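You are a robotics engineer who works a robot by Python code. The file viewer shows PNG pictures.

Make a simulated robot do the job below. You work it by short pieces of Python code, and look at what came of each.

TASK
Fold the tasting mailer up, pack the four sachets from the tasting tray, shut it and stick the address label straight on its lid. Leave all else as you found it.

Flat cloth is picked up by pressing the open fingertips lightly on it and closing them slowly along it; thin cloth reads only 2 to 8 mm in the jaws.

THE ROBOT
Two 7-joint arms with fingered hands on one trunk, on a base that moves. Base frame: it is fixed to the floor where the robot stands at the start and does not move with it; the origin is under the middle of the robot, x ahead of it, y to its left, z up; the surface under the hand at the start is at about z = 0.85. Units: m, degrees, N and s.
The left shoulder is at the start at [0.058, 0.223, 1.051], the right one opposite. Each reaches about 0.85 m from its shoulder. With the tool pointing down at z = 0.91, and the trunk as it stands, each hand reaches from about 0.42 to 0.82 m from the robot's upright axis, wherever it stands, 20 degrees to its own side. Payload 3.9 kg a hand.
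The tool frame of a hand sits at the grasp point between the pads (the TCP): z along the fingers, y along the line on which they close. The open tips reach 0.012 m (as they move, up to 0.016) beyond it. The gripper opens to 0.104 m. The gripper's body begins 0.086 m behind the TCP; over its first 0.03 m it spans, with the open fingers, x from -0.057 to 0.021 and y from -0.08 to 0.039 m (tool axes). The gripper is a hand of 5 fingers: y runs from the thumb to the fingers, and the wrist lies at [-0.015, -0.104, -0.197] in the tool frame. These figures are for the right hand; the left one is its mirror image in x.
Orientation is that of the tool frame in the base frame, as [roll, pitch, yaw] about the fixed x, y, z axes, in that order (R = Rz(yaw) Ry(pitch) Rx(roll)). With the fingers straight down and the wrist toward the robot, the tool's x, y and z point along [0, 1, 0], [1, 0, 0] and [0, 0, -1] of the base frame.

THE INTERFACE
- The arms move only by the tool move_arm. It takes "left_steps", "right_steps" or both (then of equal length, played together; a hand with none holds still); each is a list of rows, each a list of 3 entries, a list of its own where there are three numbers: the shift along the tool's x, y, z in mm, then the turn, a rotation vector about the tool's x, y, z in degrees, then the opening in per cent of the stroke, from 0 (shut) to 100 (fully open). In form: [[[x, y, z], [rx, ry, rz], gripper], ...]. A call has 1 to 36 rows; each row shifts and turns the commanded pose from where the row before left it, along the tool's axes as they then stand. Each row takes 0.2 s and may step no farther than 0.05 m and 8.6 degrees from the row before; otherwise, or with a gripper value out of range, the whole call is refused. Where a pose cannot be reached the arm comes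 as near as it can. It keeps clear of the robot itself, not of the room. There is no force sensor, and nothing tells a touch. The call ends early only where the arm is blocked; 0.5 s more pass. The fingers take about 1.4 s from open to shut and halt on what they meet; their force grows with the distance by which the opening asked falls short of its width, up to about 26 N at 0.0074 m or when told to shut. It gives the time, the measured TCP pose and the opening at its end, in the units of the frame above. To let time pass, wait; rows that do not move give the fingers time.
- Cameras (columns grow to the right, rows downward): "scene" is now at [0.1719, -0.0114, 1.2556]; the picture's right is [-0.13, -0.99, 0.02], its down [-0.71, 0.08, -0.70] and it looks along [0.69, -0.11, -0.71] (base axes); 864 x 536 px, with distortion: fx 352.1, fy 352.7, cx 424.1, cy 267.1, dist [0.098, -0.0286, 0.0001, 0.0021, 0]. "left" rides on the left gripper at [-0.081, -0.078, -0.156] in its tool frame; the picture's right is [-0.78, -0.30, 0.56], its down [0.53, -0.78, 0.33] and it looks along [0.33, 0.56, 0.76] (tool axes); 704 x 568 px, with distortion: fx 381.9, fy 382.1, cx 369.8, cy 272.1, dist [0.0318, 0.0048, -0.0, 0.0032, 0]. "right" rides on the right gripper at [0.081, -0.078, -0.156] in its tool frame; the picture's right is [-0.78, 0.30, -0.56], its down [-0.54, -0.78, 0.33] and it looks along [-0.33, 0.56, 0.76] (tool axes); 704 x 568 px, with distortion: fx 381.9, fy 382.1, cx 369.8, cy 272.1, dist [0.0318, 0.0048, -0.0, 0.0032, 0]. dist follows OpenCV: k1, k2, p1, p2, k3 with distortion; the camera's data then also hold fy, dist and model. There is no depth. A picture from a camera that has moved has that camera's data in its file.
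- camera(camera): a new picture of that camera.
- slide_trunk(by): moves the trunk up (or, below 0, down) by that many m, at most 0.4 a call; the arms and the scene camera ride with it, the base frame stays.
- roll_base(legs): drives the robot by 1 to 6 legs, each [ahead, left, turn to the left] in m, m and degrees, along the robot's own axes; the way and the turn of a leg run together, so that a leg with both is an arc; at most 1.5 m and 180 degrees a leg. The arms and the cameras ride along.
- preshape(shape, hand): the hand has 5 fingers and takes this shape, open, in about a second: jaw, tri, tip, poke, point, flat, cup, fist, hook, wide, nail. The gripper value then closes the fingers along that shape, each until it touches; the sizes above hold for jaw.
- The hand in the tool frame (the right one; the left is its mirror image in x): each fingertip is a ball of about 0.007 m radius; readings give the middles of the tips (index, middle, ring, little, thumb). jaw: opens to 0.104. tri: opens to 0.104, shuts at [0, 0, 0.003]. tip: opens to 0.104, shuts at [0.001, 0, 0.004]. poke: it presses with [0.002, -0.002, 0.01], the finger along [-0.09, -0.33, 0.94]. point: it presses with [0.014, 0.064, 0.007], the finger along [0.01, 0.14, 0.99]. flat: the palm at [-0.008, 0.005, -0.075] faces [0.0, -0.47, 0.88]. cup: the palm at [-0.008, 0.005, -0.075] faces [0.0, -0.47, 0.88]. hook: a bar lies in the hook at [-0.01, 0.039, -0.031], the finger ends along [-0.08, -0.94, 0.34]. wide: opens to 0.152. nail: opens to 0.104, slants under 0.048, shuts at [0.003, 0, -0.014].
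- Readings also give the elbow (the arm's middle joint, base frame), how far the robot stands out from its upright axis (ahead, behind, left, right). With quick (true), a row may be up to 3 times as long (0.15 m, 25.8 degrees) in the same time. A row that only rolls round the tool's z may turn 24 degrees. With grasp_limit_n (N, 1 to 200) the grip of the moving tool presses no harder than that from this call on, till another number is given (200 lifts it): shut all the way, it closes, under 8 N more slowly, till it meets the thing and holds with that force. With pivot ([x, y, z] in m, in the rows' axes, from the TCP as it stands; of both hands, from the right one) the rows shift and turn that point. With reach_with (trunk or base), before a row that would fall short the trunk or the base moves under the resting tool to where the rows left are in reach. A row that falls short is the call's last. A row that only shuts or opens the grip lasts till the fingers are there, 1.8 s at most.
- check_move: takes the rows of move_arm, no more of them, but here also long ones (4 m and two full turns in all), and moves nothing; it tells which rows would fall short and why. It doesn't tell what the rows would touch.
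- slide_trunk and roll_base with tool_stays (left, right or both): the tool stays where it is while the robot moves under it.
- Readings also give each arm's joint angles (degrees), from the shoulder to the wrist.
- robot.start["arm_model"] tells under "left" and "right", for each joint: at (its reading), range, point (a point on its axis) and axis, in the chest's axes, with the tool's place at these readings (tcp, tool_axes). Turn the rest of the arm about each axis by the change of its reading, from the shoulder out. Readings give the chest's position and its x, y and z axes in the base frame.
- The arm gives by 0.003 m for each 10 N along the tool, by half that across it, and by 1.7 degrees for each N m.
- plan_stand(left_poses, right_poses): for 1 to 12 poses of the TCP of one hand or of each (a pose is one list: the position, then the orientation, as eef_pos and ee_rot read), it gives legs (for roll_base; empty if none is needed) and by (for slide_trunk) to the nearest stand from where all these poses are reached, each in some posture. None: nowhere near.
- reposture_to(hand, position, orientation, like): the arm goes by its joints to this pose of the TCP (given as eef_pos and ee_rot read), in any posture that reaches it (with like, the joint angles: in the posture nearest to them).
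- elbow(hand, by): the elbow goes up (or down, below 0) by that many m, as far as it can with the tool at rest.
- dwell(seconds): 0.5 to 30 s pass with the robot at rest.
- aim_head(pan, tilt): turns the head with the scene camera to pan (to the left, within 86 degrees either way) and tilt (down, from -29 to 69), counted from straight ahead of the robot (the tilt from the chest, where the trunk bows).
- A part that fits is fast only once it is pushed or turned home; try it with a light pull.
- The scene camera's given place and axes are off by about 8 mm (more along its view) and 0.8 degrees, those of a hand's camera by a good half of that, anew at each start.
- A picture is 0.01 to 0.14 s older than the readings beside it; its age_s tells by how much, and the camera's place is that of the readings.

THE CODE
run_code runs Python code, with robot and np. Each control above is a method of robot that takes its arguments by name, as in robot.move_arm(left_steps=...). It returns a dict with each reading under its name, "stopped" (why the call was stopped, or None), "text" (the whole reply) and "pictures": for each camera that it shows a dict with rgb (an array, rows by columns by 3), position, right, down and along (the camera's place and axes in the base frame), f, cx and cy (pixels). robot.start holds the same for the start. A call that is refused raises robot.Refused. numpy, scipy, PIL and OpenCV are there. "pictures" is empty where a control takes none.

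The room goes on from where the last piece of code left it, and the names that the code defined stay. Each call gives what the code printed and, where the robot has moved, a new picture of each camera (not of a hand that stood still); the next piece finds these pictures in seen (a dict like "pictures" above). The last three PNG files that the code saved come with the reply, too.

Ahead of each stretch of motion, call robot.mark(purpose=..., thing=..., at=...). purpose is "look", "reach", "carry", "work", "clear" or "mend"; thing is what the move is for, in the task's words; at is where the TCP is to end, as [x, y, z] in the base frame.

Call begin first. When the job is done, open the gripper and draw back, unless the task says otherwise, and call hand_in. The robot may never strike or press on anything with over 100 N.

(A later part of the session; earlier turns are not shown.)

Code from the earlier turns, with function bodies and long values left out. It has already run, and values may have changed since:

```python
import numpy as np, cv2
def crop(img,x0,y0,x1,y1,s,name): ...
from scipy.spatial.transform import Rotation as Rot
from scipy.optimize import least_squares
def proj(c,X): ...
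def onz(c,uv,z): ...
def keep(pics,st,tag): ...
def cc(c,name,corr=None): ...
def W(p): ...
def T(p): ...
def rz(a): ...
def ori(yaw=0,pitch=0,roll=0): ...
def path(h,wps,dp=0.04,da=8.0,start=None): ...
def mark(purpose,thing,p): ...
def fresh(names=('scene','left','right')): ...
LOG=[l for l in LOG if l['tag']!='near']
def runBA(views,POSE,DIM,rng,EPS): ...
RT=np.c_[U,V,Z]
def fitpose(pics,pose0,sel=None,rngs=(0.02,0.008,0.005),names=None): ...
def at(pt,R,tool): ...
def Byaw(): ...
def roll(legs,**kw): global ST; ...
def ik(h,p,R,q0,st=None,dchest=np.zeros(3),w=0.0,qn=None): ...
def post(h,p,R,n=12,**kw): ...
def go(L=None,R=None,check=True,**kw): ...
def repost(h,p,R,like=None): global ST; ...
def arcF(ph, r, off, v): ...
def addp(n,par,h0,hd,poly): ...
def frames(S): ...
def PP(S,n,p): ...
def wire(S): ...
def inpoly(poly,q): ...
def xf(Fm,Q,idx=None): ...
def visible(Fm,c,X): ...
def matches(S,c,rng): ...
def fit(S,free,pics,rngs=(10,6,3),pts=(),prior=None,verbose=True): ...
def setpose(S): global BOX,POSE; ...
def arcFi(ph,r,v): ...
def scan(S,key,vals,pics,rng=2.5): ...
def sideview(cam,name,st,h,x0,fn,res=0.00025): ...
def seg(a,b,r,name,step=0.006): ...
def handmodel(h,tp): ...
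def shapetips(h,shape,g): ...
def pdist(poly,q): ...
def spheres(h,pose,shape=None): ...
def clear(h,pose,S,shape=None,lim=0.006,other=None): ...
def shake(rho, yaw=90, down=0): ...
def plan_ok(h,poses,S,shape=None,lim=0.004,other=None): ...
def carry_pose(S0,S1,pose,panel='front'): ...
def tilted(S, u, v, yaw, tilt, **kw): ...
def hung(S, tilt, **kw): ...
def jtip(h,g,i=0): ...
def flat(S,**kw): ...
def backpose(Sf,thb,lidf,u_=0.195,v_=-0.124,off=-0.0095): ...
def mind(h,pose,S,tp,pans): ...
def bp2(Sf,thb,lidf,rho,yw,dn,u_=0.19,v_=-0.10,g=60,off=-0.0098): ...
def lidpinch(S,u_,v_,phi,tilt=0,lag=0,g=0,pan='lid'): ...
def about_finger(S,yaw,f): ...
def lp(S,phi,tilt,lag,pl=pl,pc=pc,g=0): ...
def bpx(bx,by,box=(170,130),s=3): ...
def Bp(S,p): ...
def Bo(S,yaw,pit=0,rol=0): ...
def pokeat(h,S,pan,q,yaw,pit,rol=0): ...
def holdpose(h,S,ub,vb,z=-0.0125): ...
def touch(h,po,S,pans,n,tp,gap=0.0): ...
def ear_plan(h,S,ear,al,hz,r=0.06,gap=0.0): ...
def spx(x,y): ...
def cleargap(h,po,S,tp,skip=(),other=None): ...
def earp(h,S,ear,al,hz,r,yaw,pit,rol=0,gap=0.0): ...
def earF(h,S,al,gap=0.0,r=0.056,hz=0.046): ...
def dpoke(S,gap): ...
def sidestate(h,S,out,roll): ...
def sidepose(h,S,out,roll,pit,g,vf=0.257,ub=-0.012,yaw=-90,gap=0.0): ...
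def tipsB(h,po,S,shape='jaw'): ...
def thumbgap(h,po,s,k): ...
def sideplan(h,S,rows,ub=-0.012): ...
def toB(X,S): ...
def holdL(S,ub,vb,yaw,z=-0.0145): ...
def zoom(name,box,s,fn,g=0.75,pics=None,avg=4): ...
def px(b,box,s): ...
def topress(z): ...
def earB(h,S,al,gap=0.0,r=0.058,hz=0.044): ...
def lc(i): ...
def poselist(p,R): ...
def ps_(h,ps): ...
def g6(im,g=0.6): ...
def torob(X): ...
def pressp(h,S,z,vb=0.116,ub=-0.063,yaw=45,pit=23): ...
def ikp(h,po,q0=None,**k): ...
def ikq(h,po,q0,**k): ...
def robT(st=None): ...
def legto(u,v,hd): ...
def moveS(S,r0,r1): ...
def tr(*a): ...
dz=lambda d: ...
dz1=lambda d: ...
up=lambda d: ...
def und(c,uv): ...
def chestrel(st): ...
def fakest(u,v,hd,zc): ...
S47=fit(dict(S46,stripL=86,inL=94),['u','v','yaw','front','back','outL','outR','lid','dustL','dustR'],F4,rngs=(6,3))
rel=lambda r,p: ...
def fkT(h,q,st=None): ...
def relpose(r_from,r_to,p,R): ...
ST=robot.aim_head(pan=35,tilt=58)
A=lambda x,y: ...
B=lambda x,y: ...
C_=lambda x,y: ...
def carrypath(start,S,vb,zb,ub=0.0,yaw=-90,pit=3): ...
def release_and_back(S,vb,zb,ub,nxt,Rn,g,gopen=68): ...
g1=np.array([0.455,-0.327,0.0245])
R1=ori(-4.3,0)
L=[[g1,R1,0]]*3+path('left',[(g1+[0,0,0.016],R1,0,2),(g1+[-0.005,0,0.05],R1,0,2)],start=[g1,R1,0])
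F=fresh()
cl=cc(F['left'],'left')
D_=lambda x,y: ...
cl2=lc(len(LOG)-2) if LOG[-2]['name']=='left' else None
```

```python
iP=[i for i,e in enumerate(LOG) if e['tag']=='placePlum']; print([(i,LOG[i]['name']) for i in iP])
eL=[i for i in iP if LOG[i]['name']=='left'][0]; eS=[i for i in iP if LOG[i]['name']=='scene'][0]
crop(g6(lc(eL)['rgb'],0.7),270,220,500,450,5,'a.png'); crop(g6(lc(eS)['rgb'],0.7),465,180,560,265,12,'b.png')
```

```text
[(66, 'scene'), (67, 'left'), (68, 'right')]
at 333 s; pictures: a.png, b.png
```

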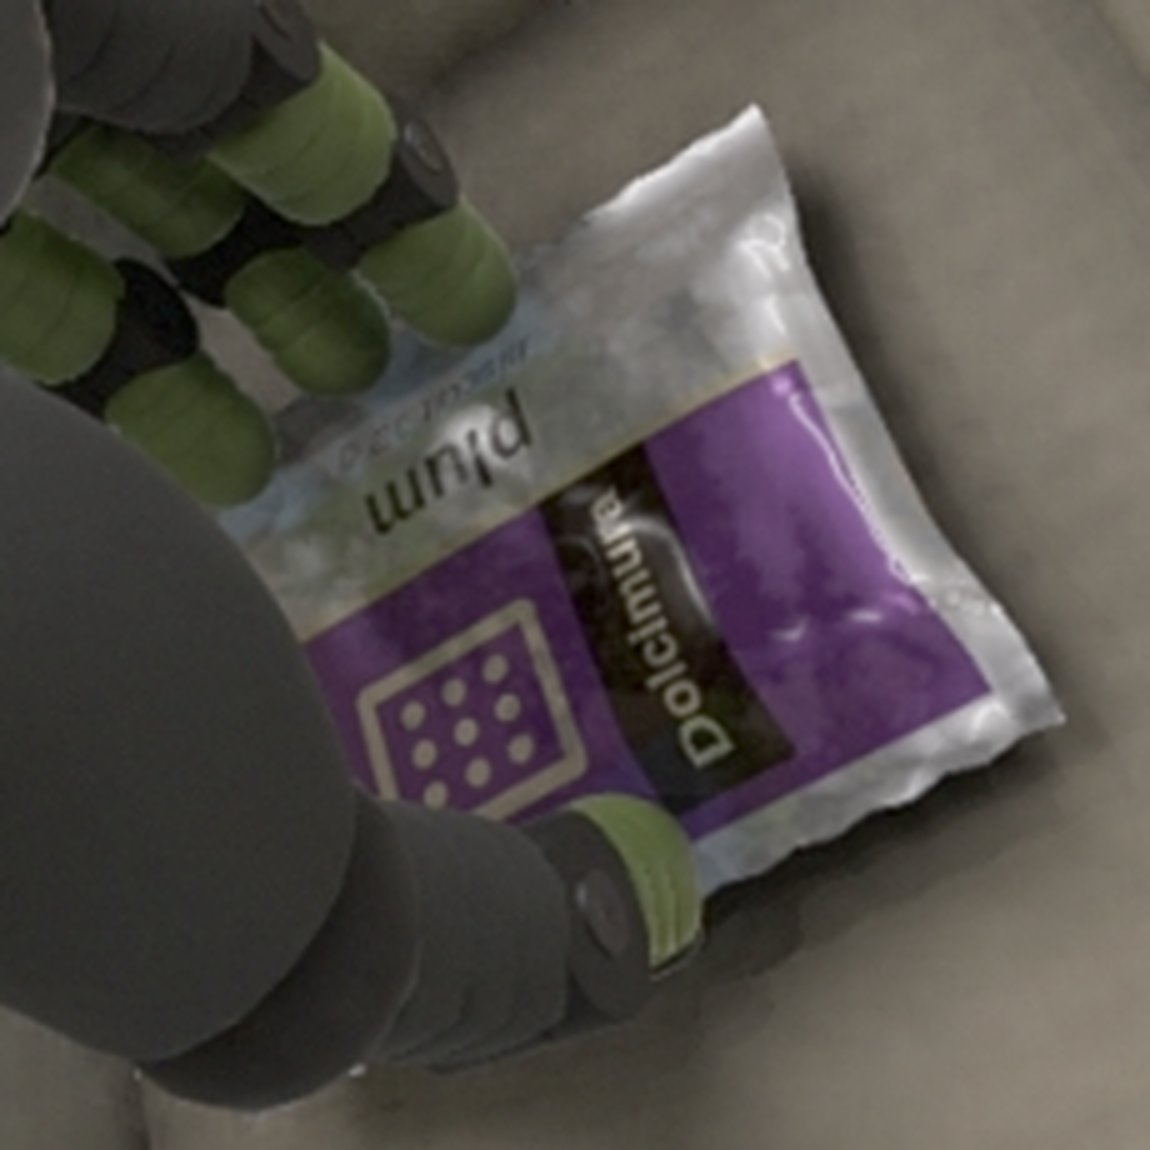

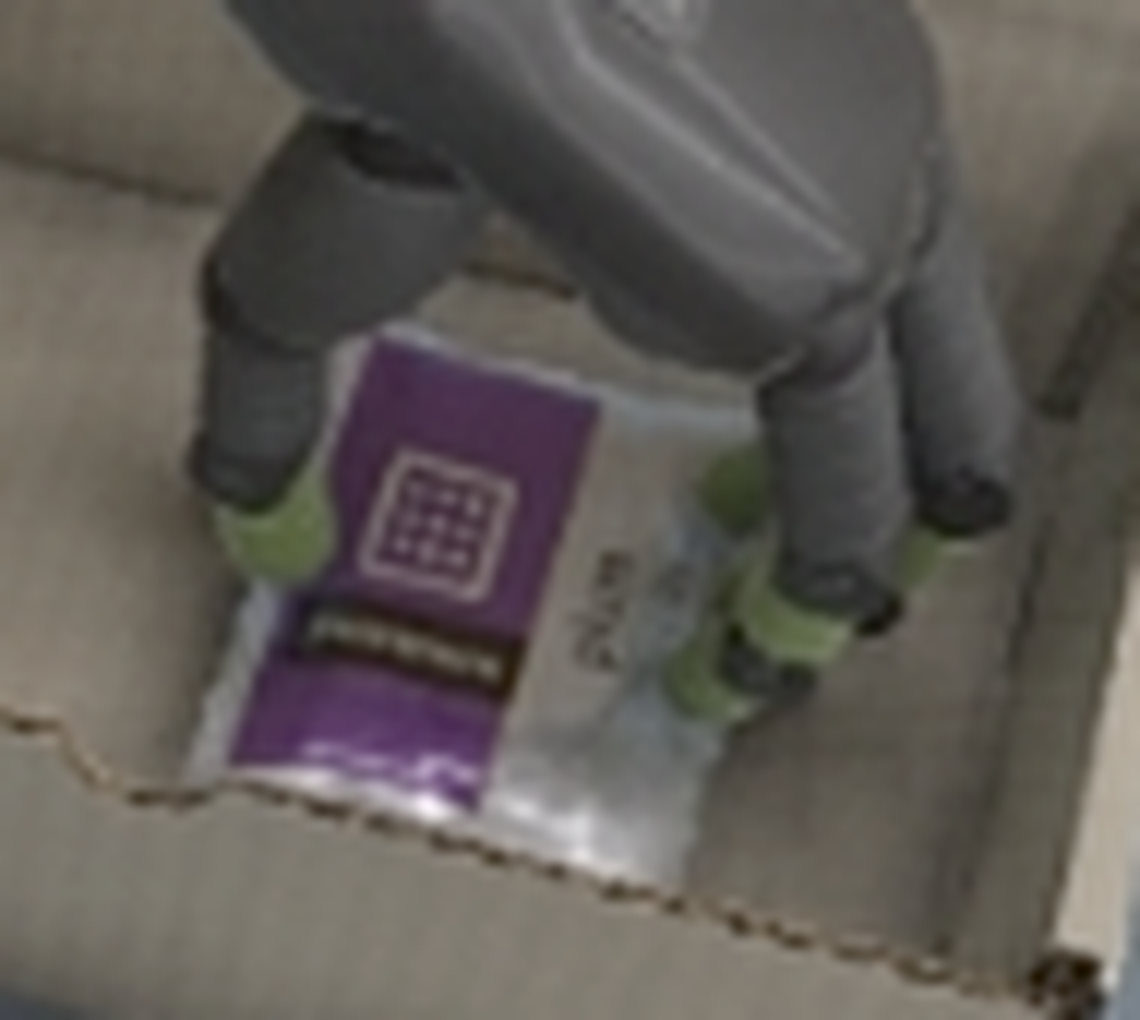

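```python
stP=LOG[eL]['st']; pP=T(np.array(stP['left_eef_pos'])); RP=RT.T@Rot.from_euler('xyz',stP['left_ee_rot'],degrees=True).as_matrix()
E_=lambda x,y:(270+x/5-0.5,220+y/5-0.5); G_=lambda x,y:(465+x/12-0.5,180+y/12-0.5)
for k,a,b in [('logo',E_(465,730),G_(440,528)),('purple NR',E_(990,692),G_(230,765)),('band R',E_(797,358),G_(478,812)),('NR',E_(1066,718),G_(180,780))]:
    X=tr((lc(eL),a),(lc(eS),b)); print(k,((T(X)-pP)@RP*1000).round(1),(proj(lc(eL),X)[0]-a).round(1),(proj(lc(eS),X)[0]-b).round(1))
# single-camera pose from the known outline
obj=np.array([[-0.0467,-0.036,0],[-0.0467,0.036,0],[0.0467,-0.036,0],[0.0075,-0.0138,-0.006]]); uvs=np.array([E_(1066,718),E_(755,103),E_(358,1073),E_(465,730)])
f=lambda x:(proj(lc(eL),W(pP+(obj@Rot.from_rotvec(x[3:]).as_matrix().T+x[:3])@RP.T))-uvs).ravel()
s=least_squares(f,np.r_[0,0,0.008,0,0,0]); print((s.x[:3]*1000).round(1),np.degrees(s.x[3:]).round(1),s.fun.round(1))
print(np.array(stP['left_fingertips'])*1000)
```

```text
logo [ 13.2 -12.7   9.7] [0.2 0. ] [ 0. -0.]
purple NR [-35.2 -31.9  16.5] [-0.3 -0.1] [-0.1  0. ]
band R [-33.5   5.2  13.7] [0.1 0. ] [ 0. -0.]
NR [-40.9 -37.8  15.1] [0.8 0.4] [ 0.2 -0.1]
[ 6.8  3.  23.7] [-5.1 -6.2  2.6] [-2.3  0.3 -1.  -1.9 -3.3  0.1  6.8  1.4]
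[[ -6.   32.    4.1]
 [ 10.7  36.6   4.7]
 [ 27.4  28.5  -0.5]
 [ 41.6  30.5 -11.7]
 [  0.  -33.8   3.3]]
at 333 s; pictures: none, as the robot has not moved
```

```python
c3=dict(cl2); c3['position']=cl2['position']+RT@np.array([0.0045,-0.0002,-0.0389])
print('rim corner',T(onz(cl2,C_(880,665),0.866))[0].round(4),T(onz(c3,C_(835,660),0.866))[0].round(4))
print('rail end',T(onz(cl2,C_(735,522),0.865))[0].round(4),T(onz(c3,C_(668,487),0.865))[0].round(4))
for k,a,b in [('ses NR',(765,640),(695,620)),('ses FR',(585,305),(505,240)),('logo',(447,647),(335,637)),('che NR',(545,268),(468,212))]:
    X=tr((cl2,C_(*a)),(c3,C_(*b))); print(k,T(onz(cl2,C_(*a),0.872))[0].round(4),T(onz(c3,C_(*b),0.872))[0].round(4),'tri',T(X).round(4))
```

```text
rim corner [ 0.4052 -0.3793  0.016 ] [ 0.4051 -0.3789  0.016 ]
rail end [ 0.4376 -0.3728  0.015 ] [ 0.4383 -0.3726  0.015 ]
ses NR [ 0.4159 -0.367   0.022 ] [ 0.4172 -0.367   0.022 ] tri [ 0.412 -0.37   0.038]
ses FR [ 0.4888 -0.3729  0.022 ] [ 0.489 -0.373  0.022] tri [ 0.4877 -0.3732  0.0237]
logo [ 0.4451 -0.3147  0.022 ] [ 0.4459 -0.3138  0.022 ] tri [ 0.4418 -0.3183  0.0303]
che NR [ 0.5019 -0.3702  0.022 ] [ 0.4991 -0.3701  0.022 ] tri [ 0.5155 -0.3668  0.0021]
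at 333 s; pictures: none, as the robot has not moved
```

```python
R1=ori(-3.2,0); d0=np.array([0.414,-0.323,0.0362])
L=path('left',[(d0+[0.005,0,0.022],R1,68,3),(d0+[0,0,0.006],R1,68,2),(d0,R1,68,1),(d0+[-0.013,0.001,0],R1,68,3),(d0+[-0.013,0.001,0.010],R1,68,1),(np.array([0.448,-0.326,0.050]),R1,68,2)])
mark('mend','sesame sachet',d0+[-0.013,0,0])
go(L=L); F=fresh(); cl=cc(F['left'],'left')
zoom('left',(250,100,600,520),3,'a.png',avg=4)
```

```text
t 335.7
left jaw p [ 0.4472 -0.3249  0.0496] err mm [-0.8  1.1 -0.4] rot [0.1 0.1 0.3] w 0.0729 elbow [ 0.07 -0.17  0.24] q [46.2, 55.1, -22.1, 50.8, 36.2, -62.0, 29.5]
   tips tool [[-6.2, 41.8, 4.4], [11.5, 42.5, 4.3], [26.5, 41.9, 0.0], [43.4, 43.5, -13.0], [-0.1, -43.4, 3.3]]
   tips bench [[488.5, -333.6, 45.1], [490.3, -316.0, 45.2], [490.6, -301.0, 49.6], [493.3, -284.2, 62.6], [403.9, -322.3, 46.4]]
right poke p [-0.3435 -0.8568  0.2016] err mm [ 0.3 -1.6 -0.4] rot [0. 0. 0.] w 0.0 elbow [-0.79 -0.75  0.33] q [30.1, 84.3, -27.4, 120.4, 102.6, -38.8, -19.6]
   tips tool [[2.0, 1.0, 3.2], [-8.8, -3.2, -47.3], [-25.0, -6.8, -54.5], [-37.4, -9.3, -62.3], [6.0, -3.6, -42.2]]
   tips bench [[-341.3, -855.0, 198.9], [-363.3, -863.8, 245.0], [-370.5, -879.5, 250.6], [-376.5, -891.4, 257.1], [-360.7, -849.2, 240.0]]
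at 336 s; pictures: scene, left, a.png
```

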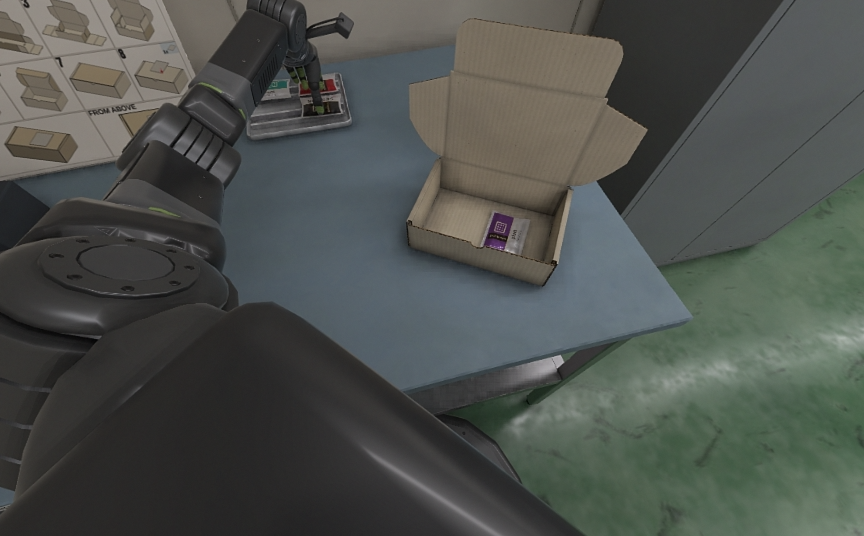

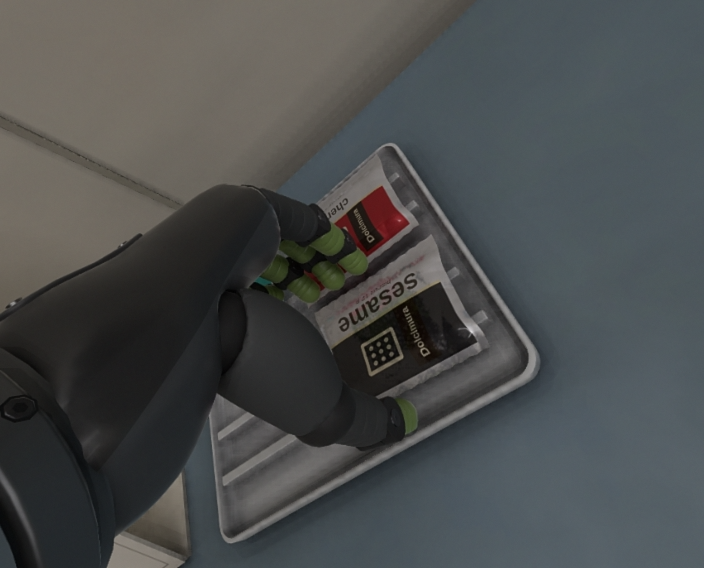

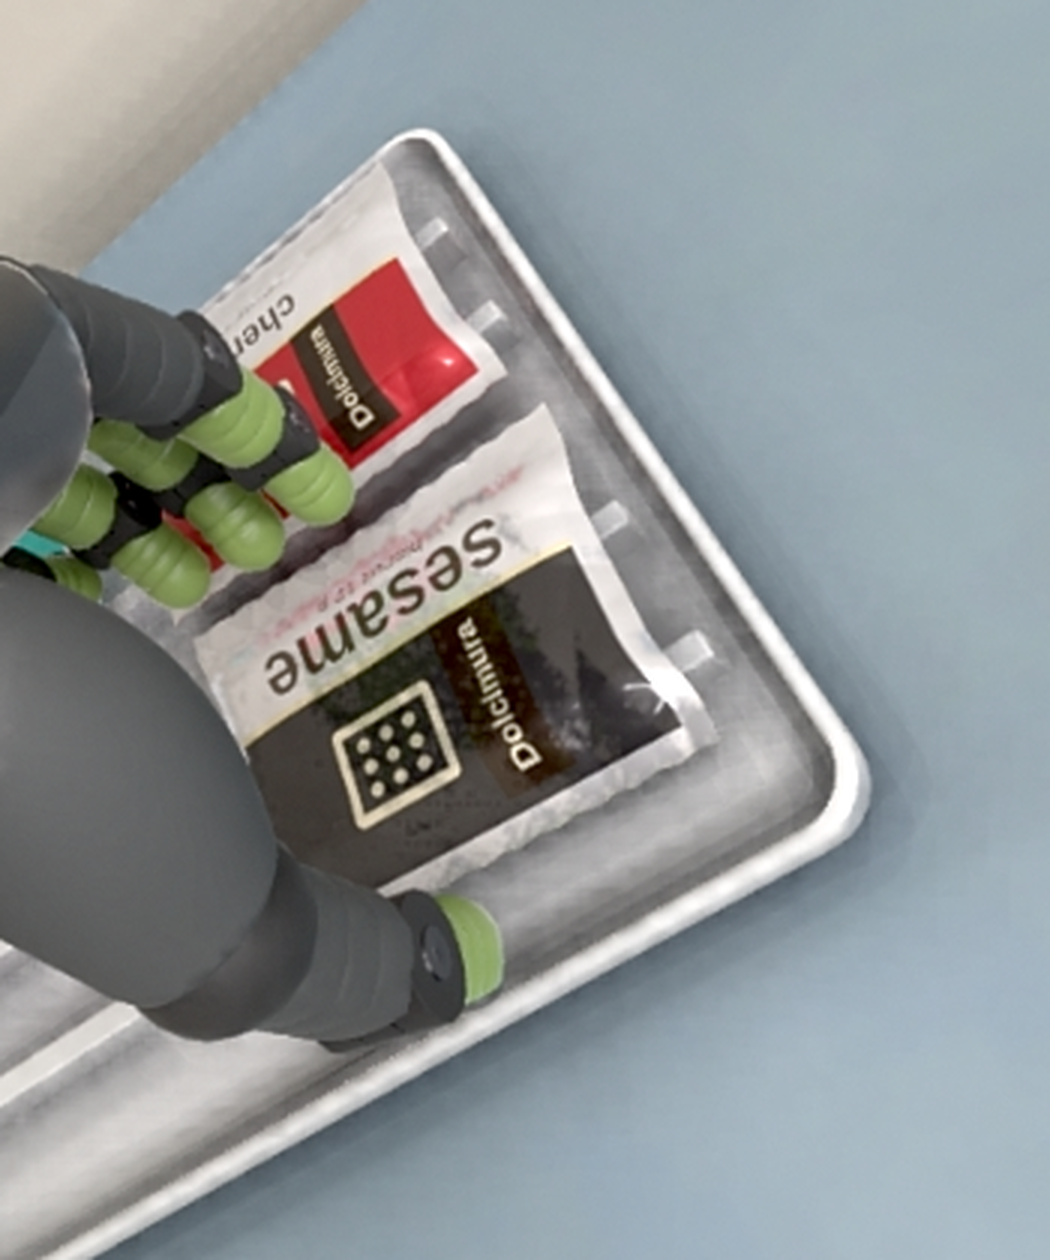

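```python
for k,b in {'ses FL':(193,637),'ses NR':(720,740),'ses FR':(543,402),'che NR':(510,372),'che FR':(380,160)}.items(): print(k,T(onz(cl,D_(*b),0.872))[0].round(4)[:2])
print('rim corner',T(onz(cl,D_(850,785),0.866))[0].round(4),'rail',T(onz(cl,D_(700,635),0.865))[0].round(4),T(onz(cl,D_(617,507),0.865))[0].round(4))
keep(F,ST,'hoverSesame2')
```

```text
ses FL [ 0.4973 -0.2799]
ses NR [ 0.4177 -0.3672]
ses FR [ 0.4907 -0.3723]
che NR [ 0.5014 -0.37  ]
che FR [ 0.575  -0.3703]
rim corner [ 0.4039 -0.3792  0.016 ] rail [ 0.4368 -0.3725  0.015 ] [ 0.4664 -0.3724  0.015 ]
at 336 s; pictures: none, as the robot has not moved
```

```python
R1=ori(-4,0); g1=np.array([0.4548,-0.327,0.0218])
L=path('left',[(g1+[0,0,0.018],R1,67,1),(g1,R1,67,2)]); L+=[[g1,R1,0]]*9
mark('reach','sesame sachet',g1)
go(L=L,grasp_limit_n=5); F=fresh()
zoom('left',(250,100,600,520),3,'a.png',avg=4)
```

```text
t 342.4
left jaw p [ 0.4534 -0.3262  0.0257] err mm [-1.4  0.8  3.9] rot [ 0.2  0.1 -0.1] w 0.0342 elbow [ 0.07 -0.18  0.23] q [47.1, 52.5, -22.5, 44.5, 35.8, -57.4, 26.9]
   tips tool [[-5.8, 22.2, 3.9], [11.2, 24.4, 3.2], [27.2, 24.3, -0.2], [42.3, 42.5, -13.1], [0.1, -20.1, 1.3]]
   tips bench [[475.1, -333.4, 21.7], [478.5, -316.6, 22.4], [479.4, -300.7, 25.9], [498.7, -286.9, 38.7], [433.3, -324.7, 24.5]]
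right poke p [-0.3446 -0.8567  0.2008] err mm [-0.8 -1.5 -1.2] rot [-0.1 -0.1 -0. ] w 0.0 elbow [-0.79 -0.75  0.33] q [30.0, 84.3, -27.4, 120.4, 102.6, -38.7, -19.6]
   tips tool [[2.0, 1.0, 3.2], [-8.8, -3.2, -47.3], [-25.0, -6.8, -54.5], [-37.4, -9.3, -62.3], [6.0, -3.6, -42.2]]
   tips bench [[-342.4, -854.9, 198.1], [-364.5, -863.6, 244.2], [-371.6, -879.2, 249.8], [-377.7, -891.2, 256.4], [-361.9, -849.0, 239.2]]
at 342 s; pictures: scene, left, a.png
```

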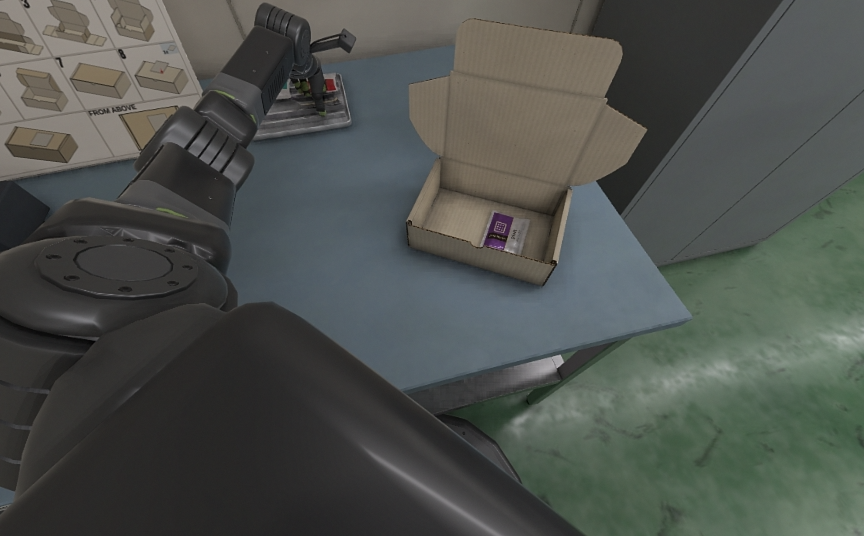

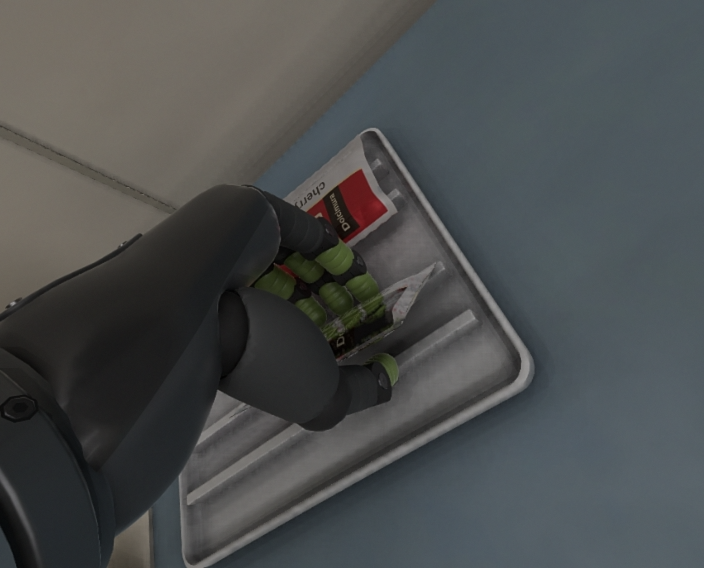

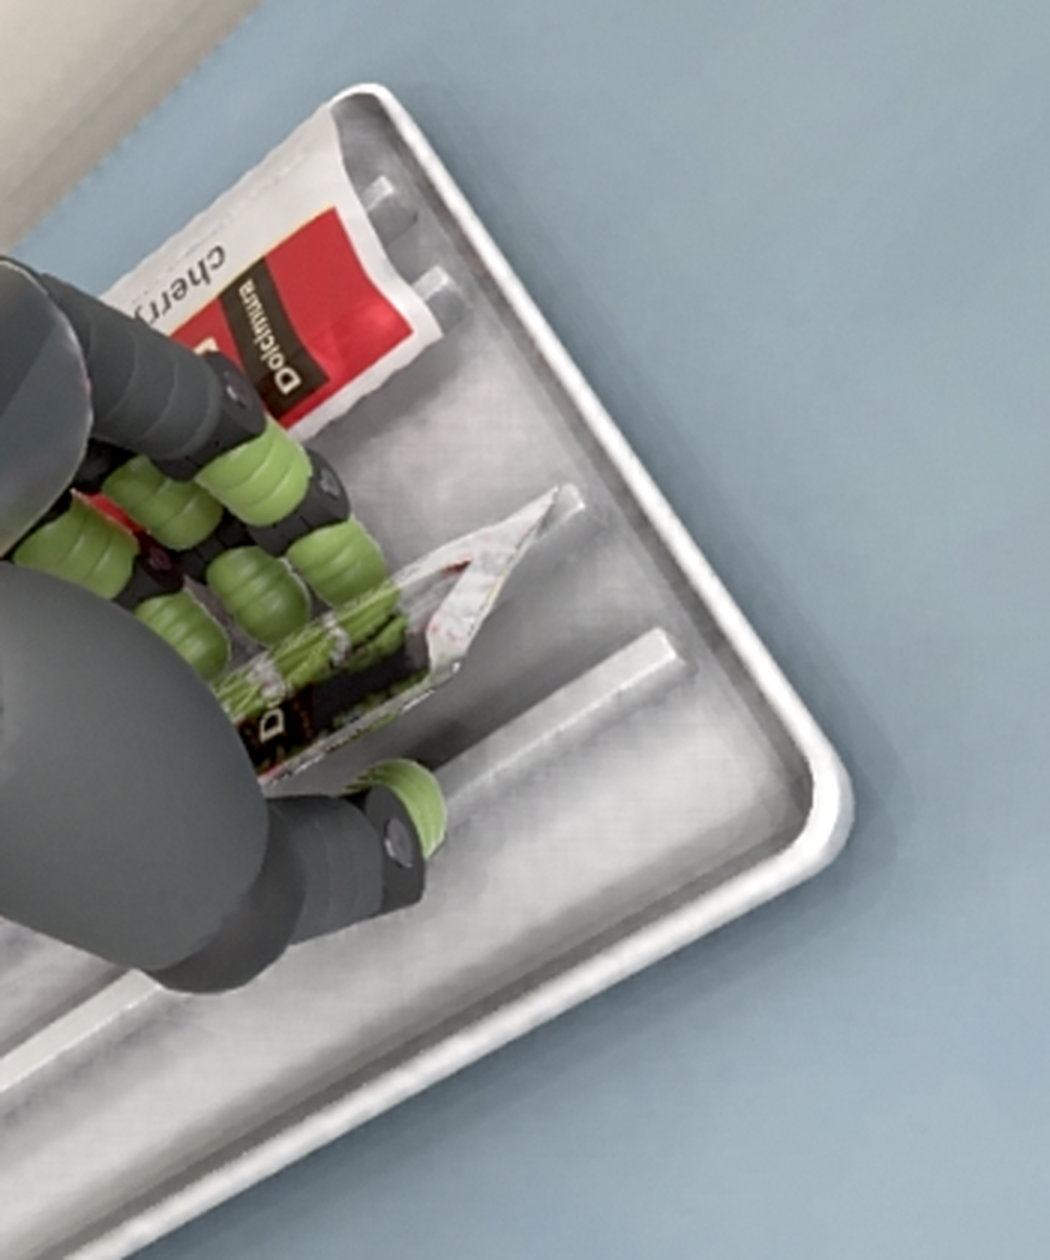

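```python
keep(F,ST,'sesameTipped')
zoom('scene',(270,50,365,140),12,'a.png',avg=10)
zoom('left',(300,230,480,400),7,'b.png',avg=6)
cl=cc(F['left'],'left')
for k,b in {'low':(560,490),'high':(460,665)}.items():
    print(k,[T(onz(cl,D_(*b),0.85+z))[0].round(4).tolist() for z in ((0.005,0.012,0.02) if k=='low' else (0.05,0.06,0.07,0.08))])
```

```text
low [[0.4733, -0.3692, 0.005], [0.469, -0.3704, 0.012], [0.4641, -0.3718, 0.02]]
high [[0.4331, -0.3541, 0.05], [0.4279, -0.3577, 0.06], [0.4227, -0.3612, 0.07], [0.4175, -0.3648, 0.08]]
at 342 s; pictures: a.png, b.png
```

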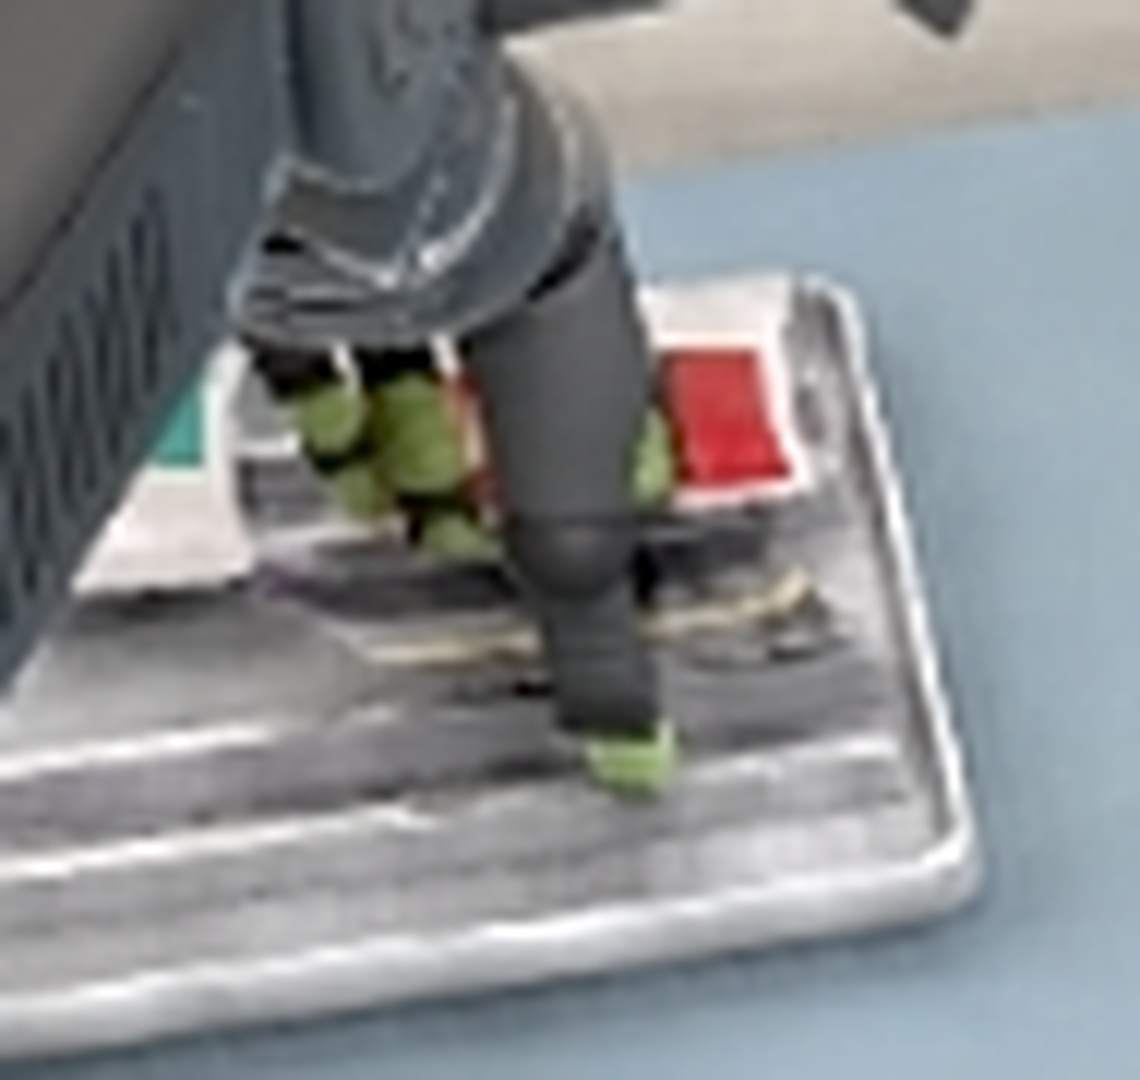

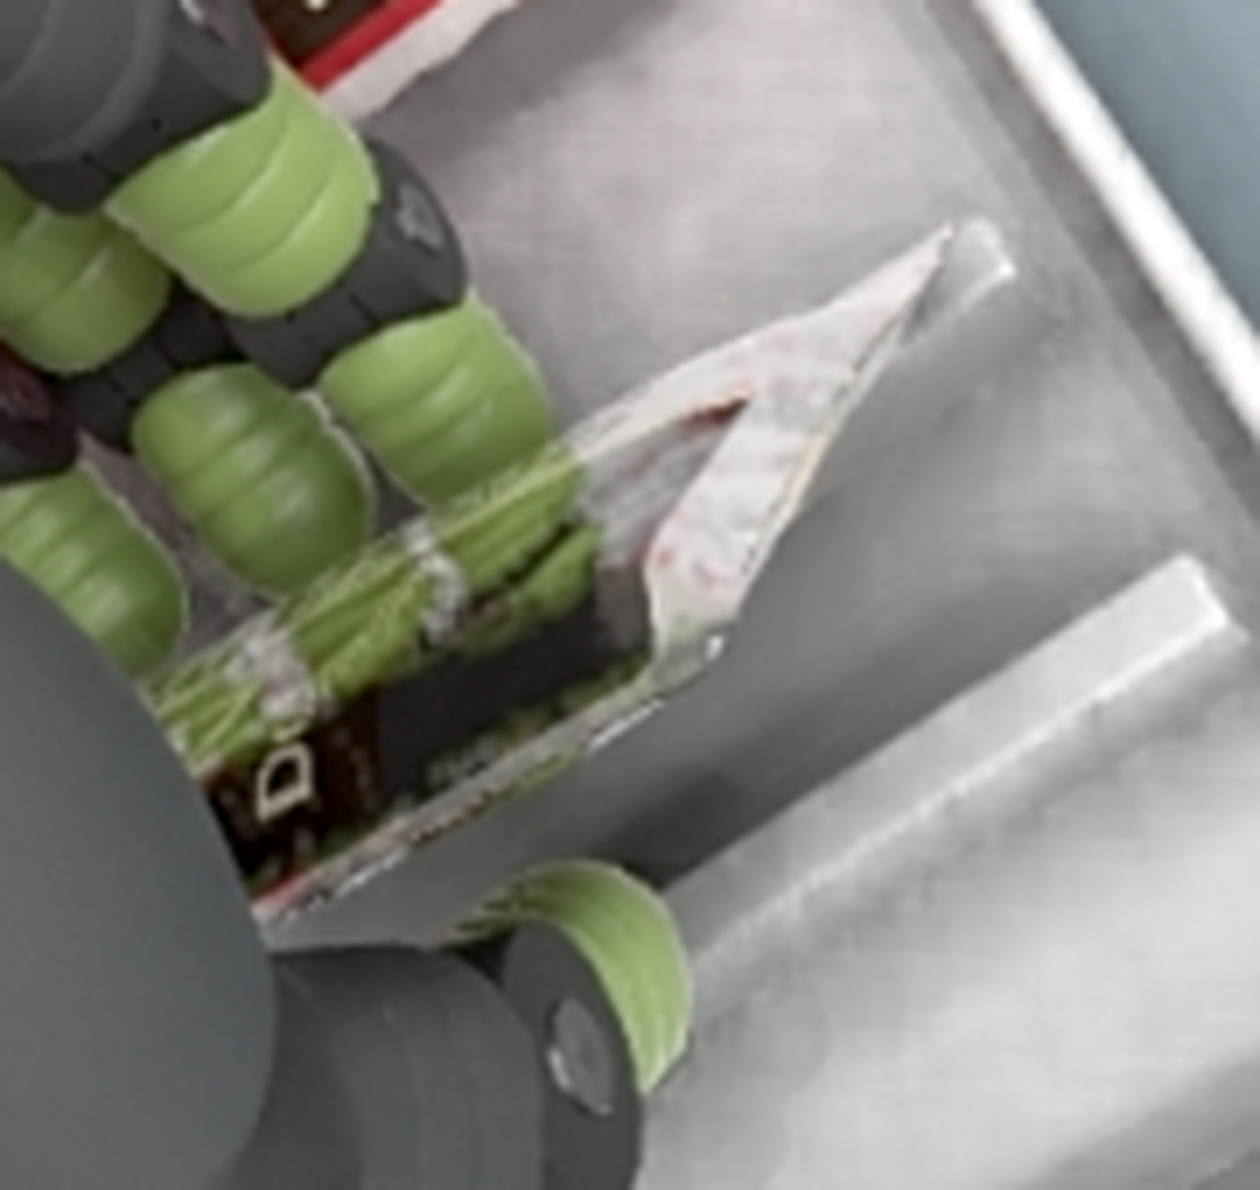

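```python
hd=rz(-4)@np.array([1.,0,0]); base=np.array([0.4548,-0.327,0.0262])
L=[]
for g in (37,45,53,61,69,77,84):
    L.append([base-hd*(g-35)*1.04e-3/2,R1,g])
mark('mend','sesame sachet',L[-1][0])
go(L=L); F=fresh(); cl=cc(F['left'],'left')
zoom('left',(250,100,600,520),3,'a.png',avg=4); zoom('scene',(270,50,365,140),12,'b.png',avg=6)
```

```text
t 344.3
left jaw p [ 0.4295 -0.3248  0.0271] err mm [0.2 0.4 0.9] rot [ 0.1  0.2 -0.1] w 0.0863 elbow [ 0.06 -0.15  0.22] q [39.2, 57.2, -22.6, 57.1, 37.8, -60.5, 34.7]
   tips tool [[-5.5, 50.4, 4.4], [11.4, 50.5, 3.8], [27.6, 50.7, 0.5], [42.1, 47.1, -15.6], [0.4, -51.0, 3.0]]
   tips bench [[479.4, -333.7, 22.6], [480.7, -316.8, 23.3], [482.0, -300.7, 26.6], [479.4, -286.0, 42.8], [378.7, -321.0, 24.2]]
right poke p [-0.3434 -0.8573  0.2006] err mm [ 0.5 -2.1 -1.4] rot [-0.1 -0.1 -0. ] w 0.0 elbow [-0.79 -0.75  0.33] q [30.1, 84.3, -27.4, 120.4, 102.7, -38.8, -19.5]
   tips tool [[2.0, 1.0, 3.2], [-8.8, -3.2, -47.3], [-25.0, -6.8, -54.5], [-37.4, -9.3, -62.3], [6.0, -3.6, -42.2]]
   tips bench [[-341.2, -855.4, 197.9], [-363.2, -864.2, 244.0], [-370.4, -879.8, 249.6], [-376.4, -891.7, 256.2], [-360.6, -849.6, 239.0]]
at 344 s; pictures: scene, left, a.png, b.png
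```

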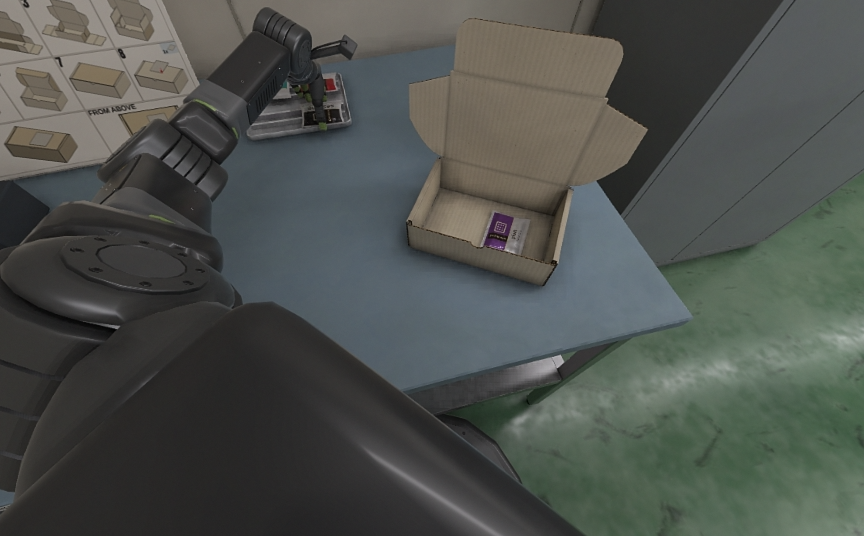

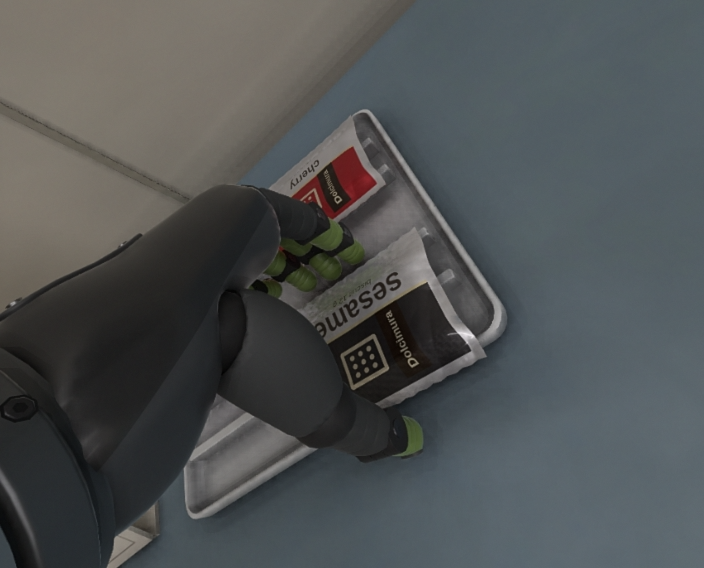

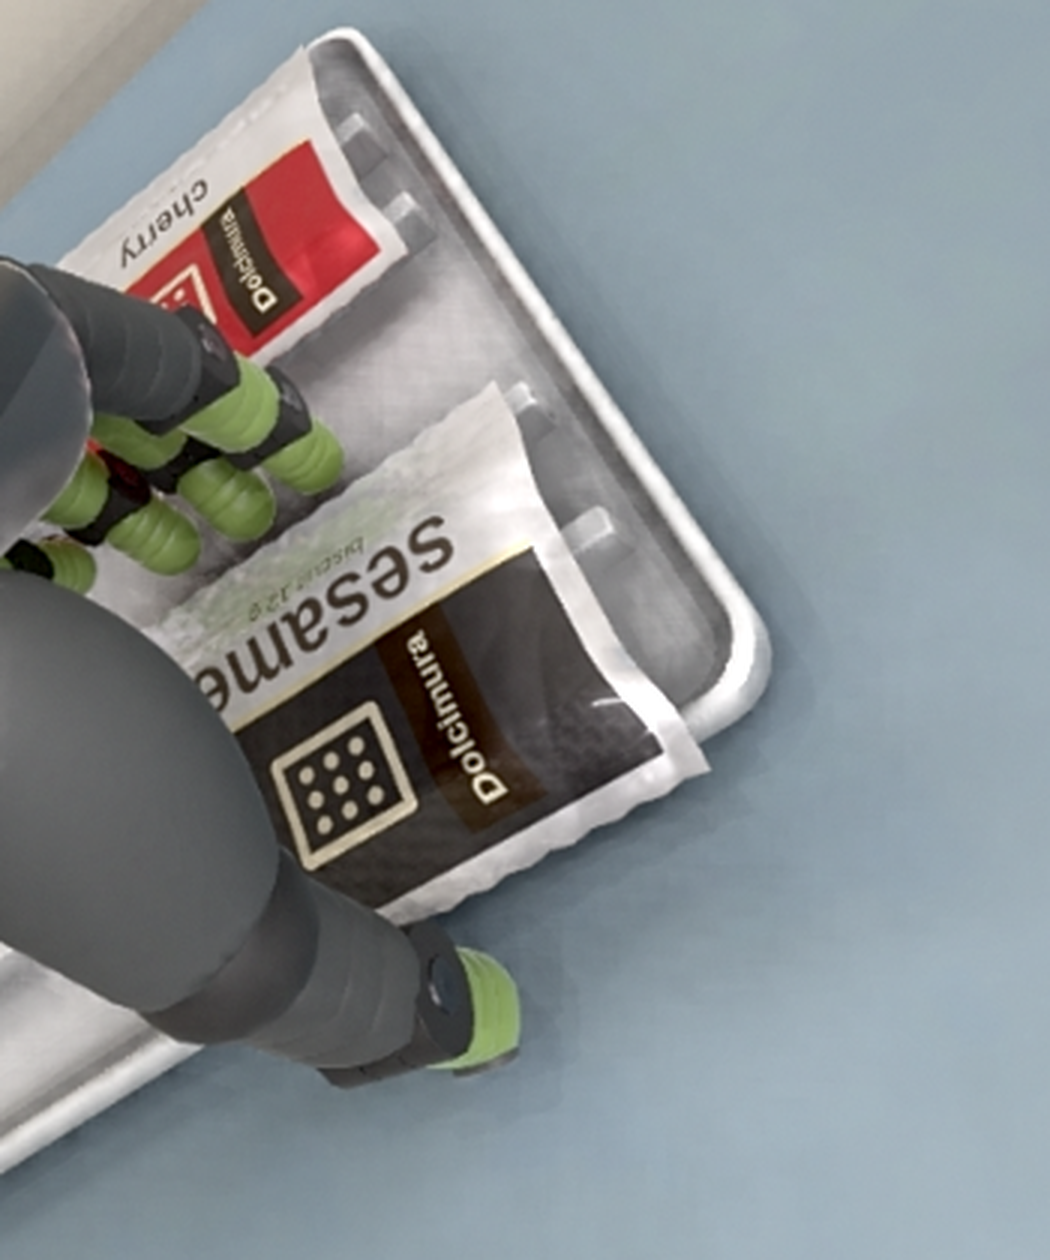

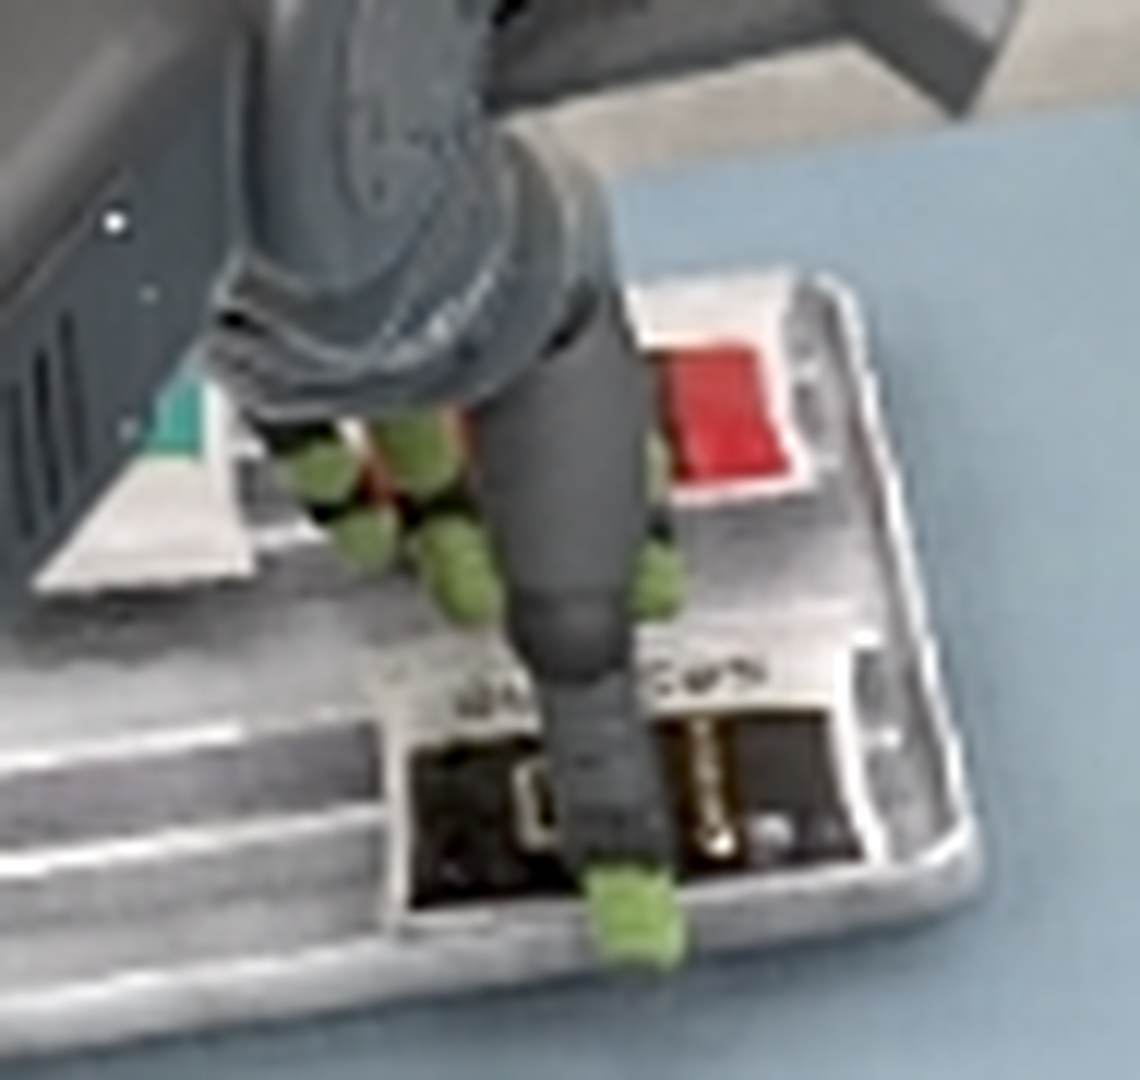

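```python
keep(F,ST,'sesameFlat'); cs=cc(F['scene'],'scene'); H_=lambda x,y:(270+x/12-0.5,50+y/12-0.5)
for k,a,b in [('NR',(712,770),(893,872)),('FR',(495,380),(850,610)),('black NR',(665,752),(865,857)),('black FR',(532,547),(835,712)),('rail1',(603,512),(893,735)),('rail2',(528,385),(878,637)),('che NR',(410,252),(812,492))]:
    X=tr((cl,D_(*a)),(cs,H_(*b))); print(k,T(X).round(4),(proj(cl,X)[0]-D_(*a)).round(1),T(onz(cl,D_(*a),0.871))[0].round(4))
print(T(onz(cl,D_(145,630),0.871))[0].round(4))
```

```text
NR [ 0.3879 -0.3672  0.0214] [-0.5  0.2] [ 0.388  -0.3673  0.021 ]
FR [ 0.4622 -0.3707  0.0238] [-0.5  0.1] [ 0.4643 -0.3705  0.021 ]
black NR [ 0.3934 -0.3628  0.0214] [-0.6  0.2] [ 0.3935 -0.363   0.021 ]
black FR [ 0.4296 -0.3629  0.0263] [ 0.8 -0.2] [ 0.4328 -0.3613  0.021 ]
rail1 [ 0.4325 -0.3731  0.0175] [-0.4  0.1] [ 0.4305 -0.3739  0.021 ]
rail2 [ 0.4607 -0.3745  0.0187] [ 0.1 -0. ] [ 0.459  -0.3748  0.021 ]
che NR [ 0.4993 -0.3693  0.024 ] [-1.5  0.3] [ 0.5018 -0.3696  0.021 ]
[ 0.4696 -0.2848  0.021 ]
at 344 s; pictures: none, as the robot has not moved
```

```python
R1=ori(-4,1.5); g1=np.array([0.4285,-0.3255,0.0250])
L=[[g1,R1,84],[g1,R1,60],[g1,R1,60]]
mark('reach','sesame sachet',g1)
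go(L=L,grasp_limit_n=5); F=fresh(); cl=cc(F['left'],'left')
zoom('left',(250,100,600,520),3,'a.png',avg=4); zoom('scene',(270,50,365,140),12,'b.png',avg=6)
```

```text
t 346.0
left jaw p [ 0.4271 -0.325   0.0266] err mm [-1.4  0.5  1.6] rot [ 0.1 -0.2 -0.1] w 0.0564 elbow [ 0.06 -0.14  0.23] q [37.1, 57.9, -22.1, 59.4, 37.2, -59.3, 36.8]
   tips tool [[-5.4, 35.5, 3.9], [10.8, 37.3, 3.8], [27.3, 33.1, 0.0], [43.0, 35.7, -11.7], [0.3, -33.6, 3.0]]
   tips bench [[462.3, -332.8, 23.6], [465.2, -316.7, 23.7], [462.0, -300.0, 27.3], [465.4, -284.4, 39.0], [393.7, -322.4, 22.8]]
right poke p [-0.3434 -0.8573  0.2005] err mm [ 0.4 -2.1 -1.5] rot [-0.  -0.2 -0.1] w 0.0 elbow [-0.79 -0.75  0.33] q [30.1, 84.3, -27.4, 120.4, 102.7, -38.8, -19.5]
   tips tool [[2.0, 1.0, 3.2], [-8.8, -3.2, -47.3], [-25.0, -6.8, -54.5], [-37.4, -9.3, -62.3], [6.0, -3.6, -42.2]]
   tips bench [[-341.3, -855.5, 197.8], [-363.2, -864.2, 243.9], [-370.4, -879.8, 249.6], [-376.4, -891.7, 256.2], [-360.6, -849.6, 238.9]]
at 346 s; pictures: scene, left, a.png, b.png
```

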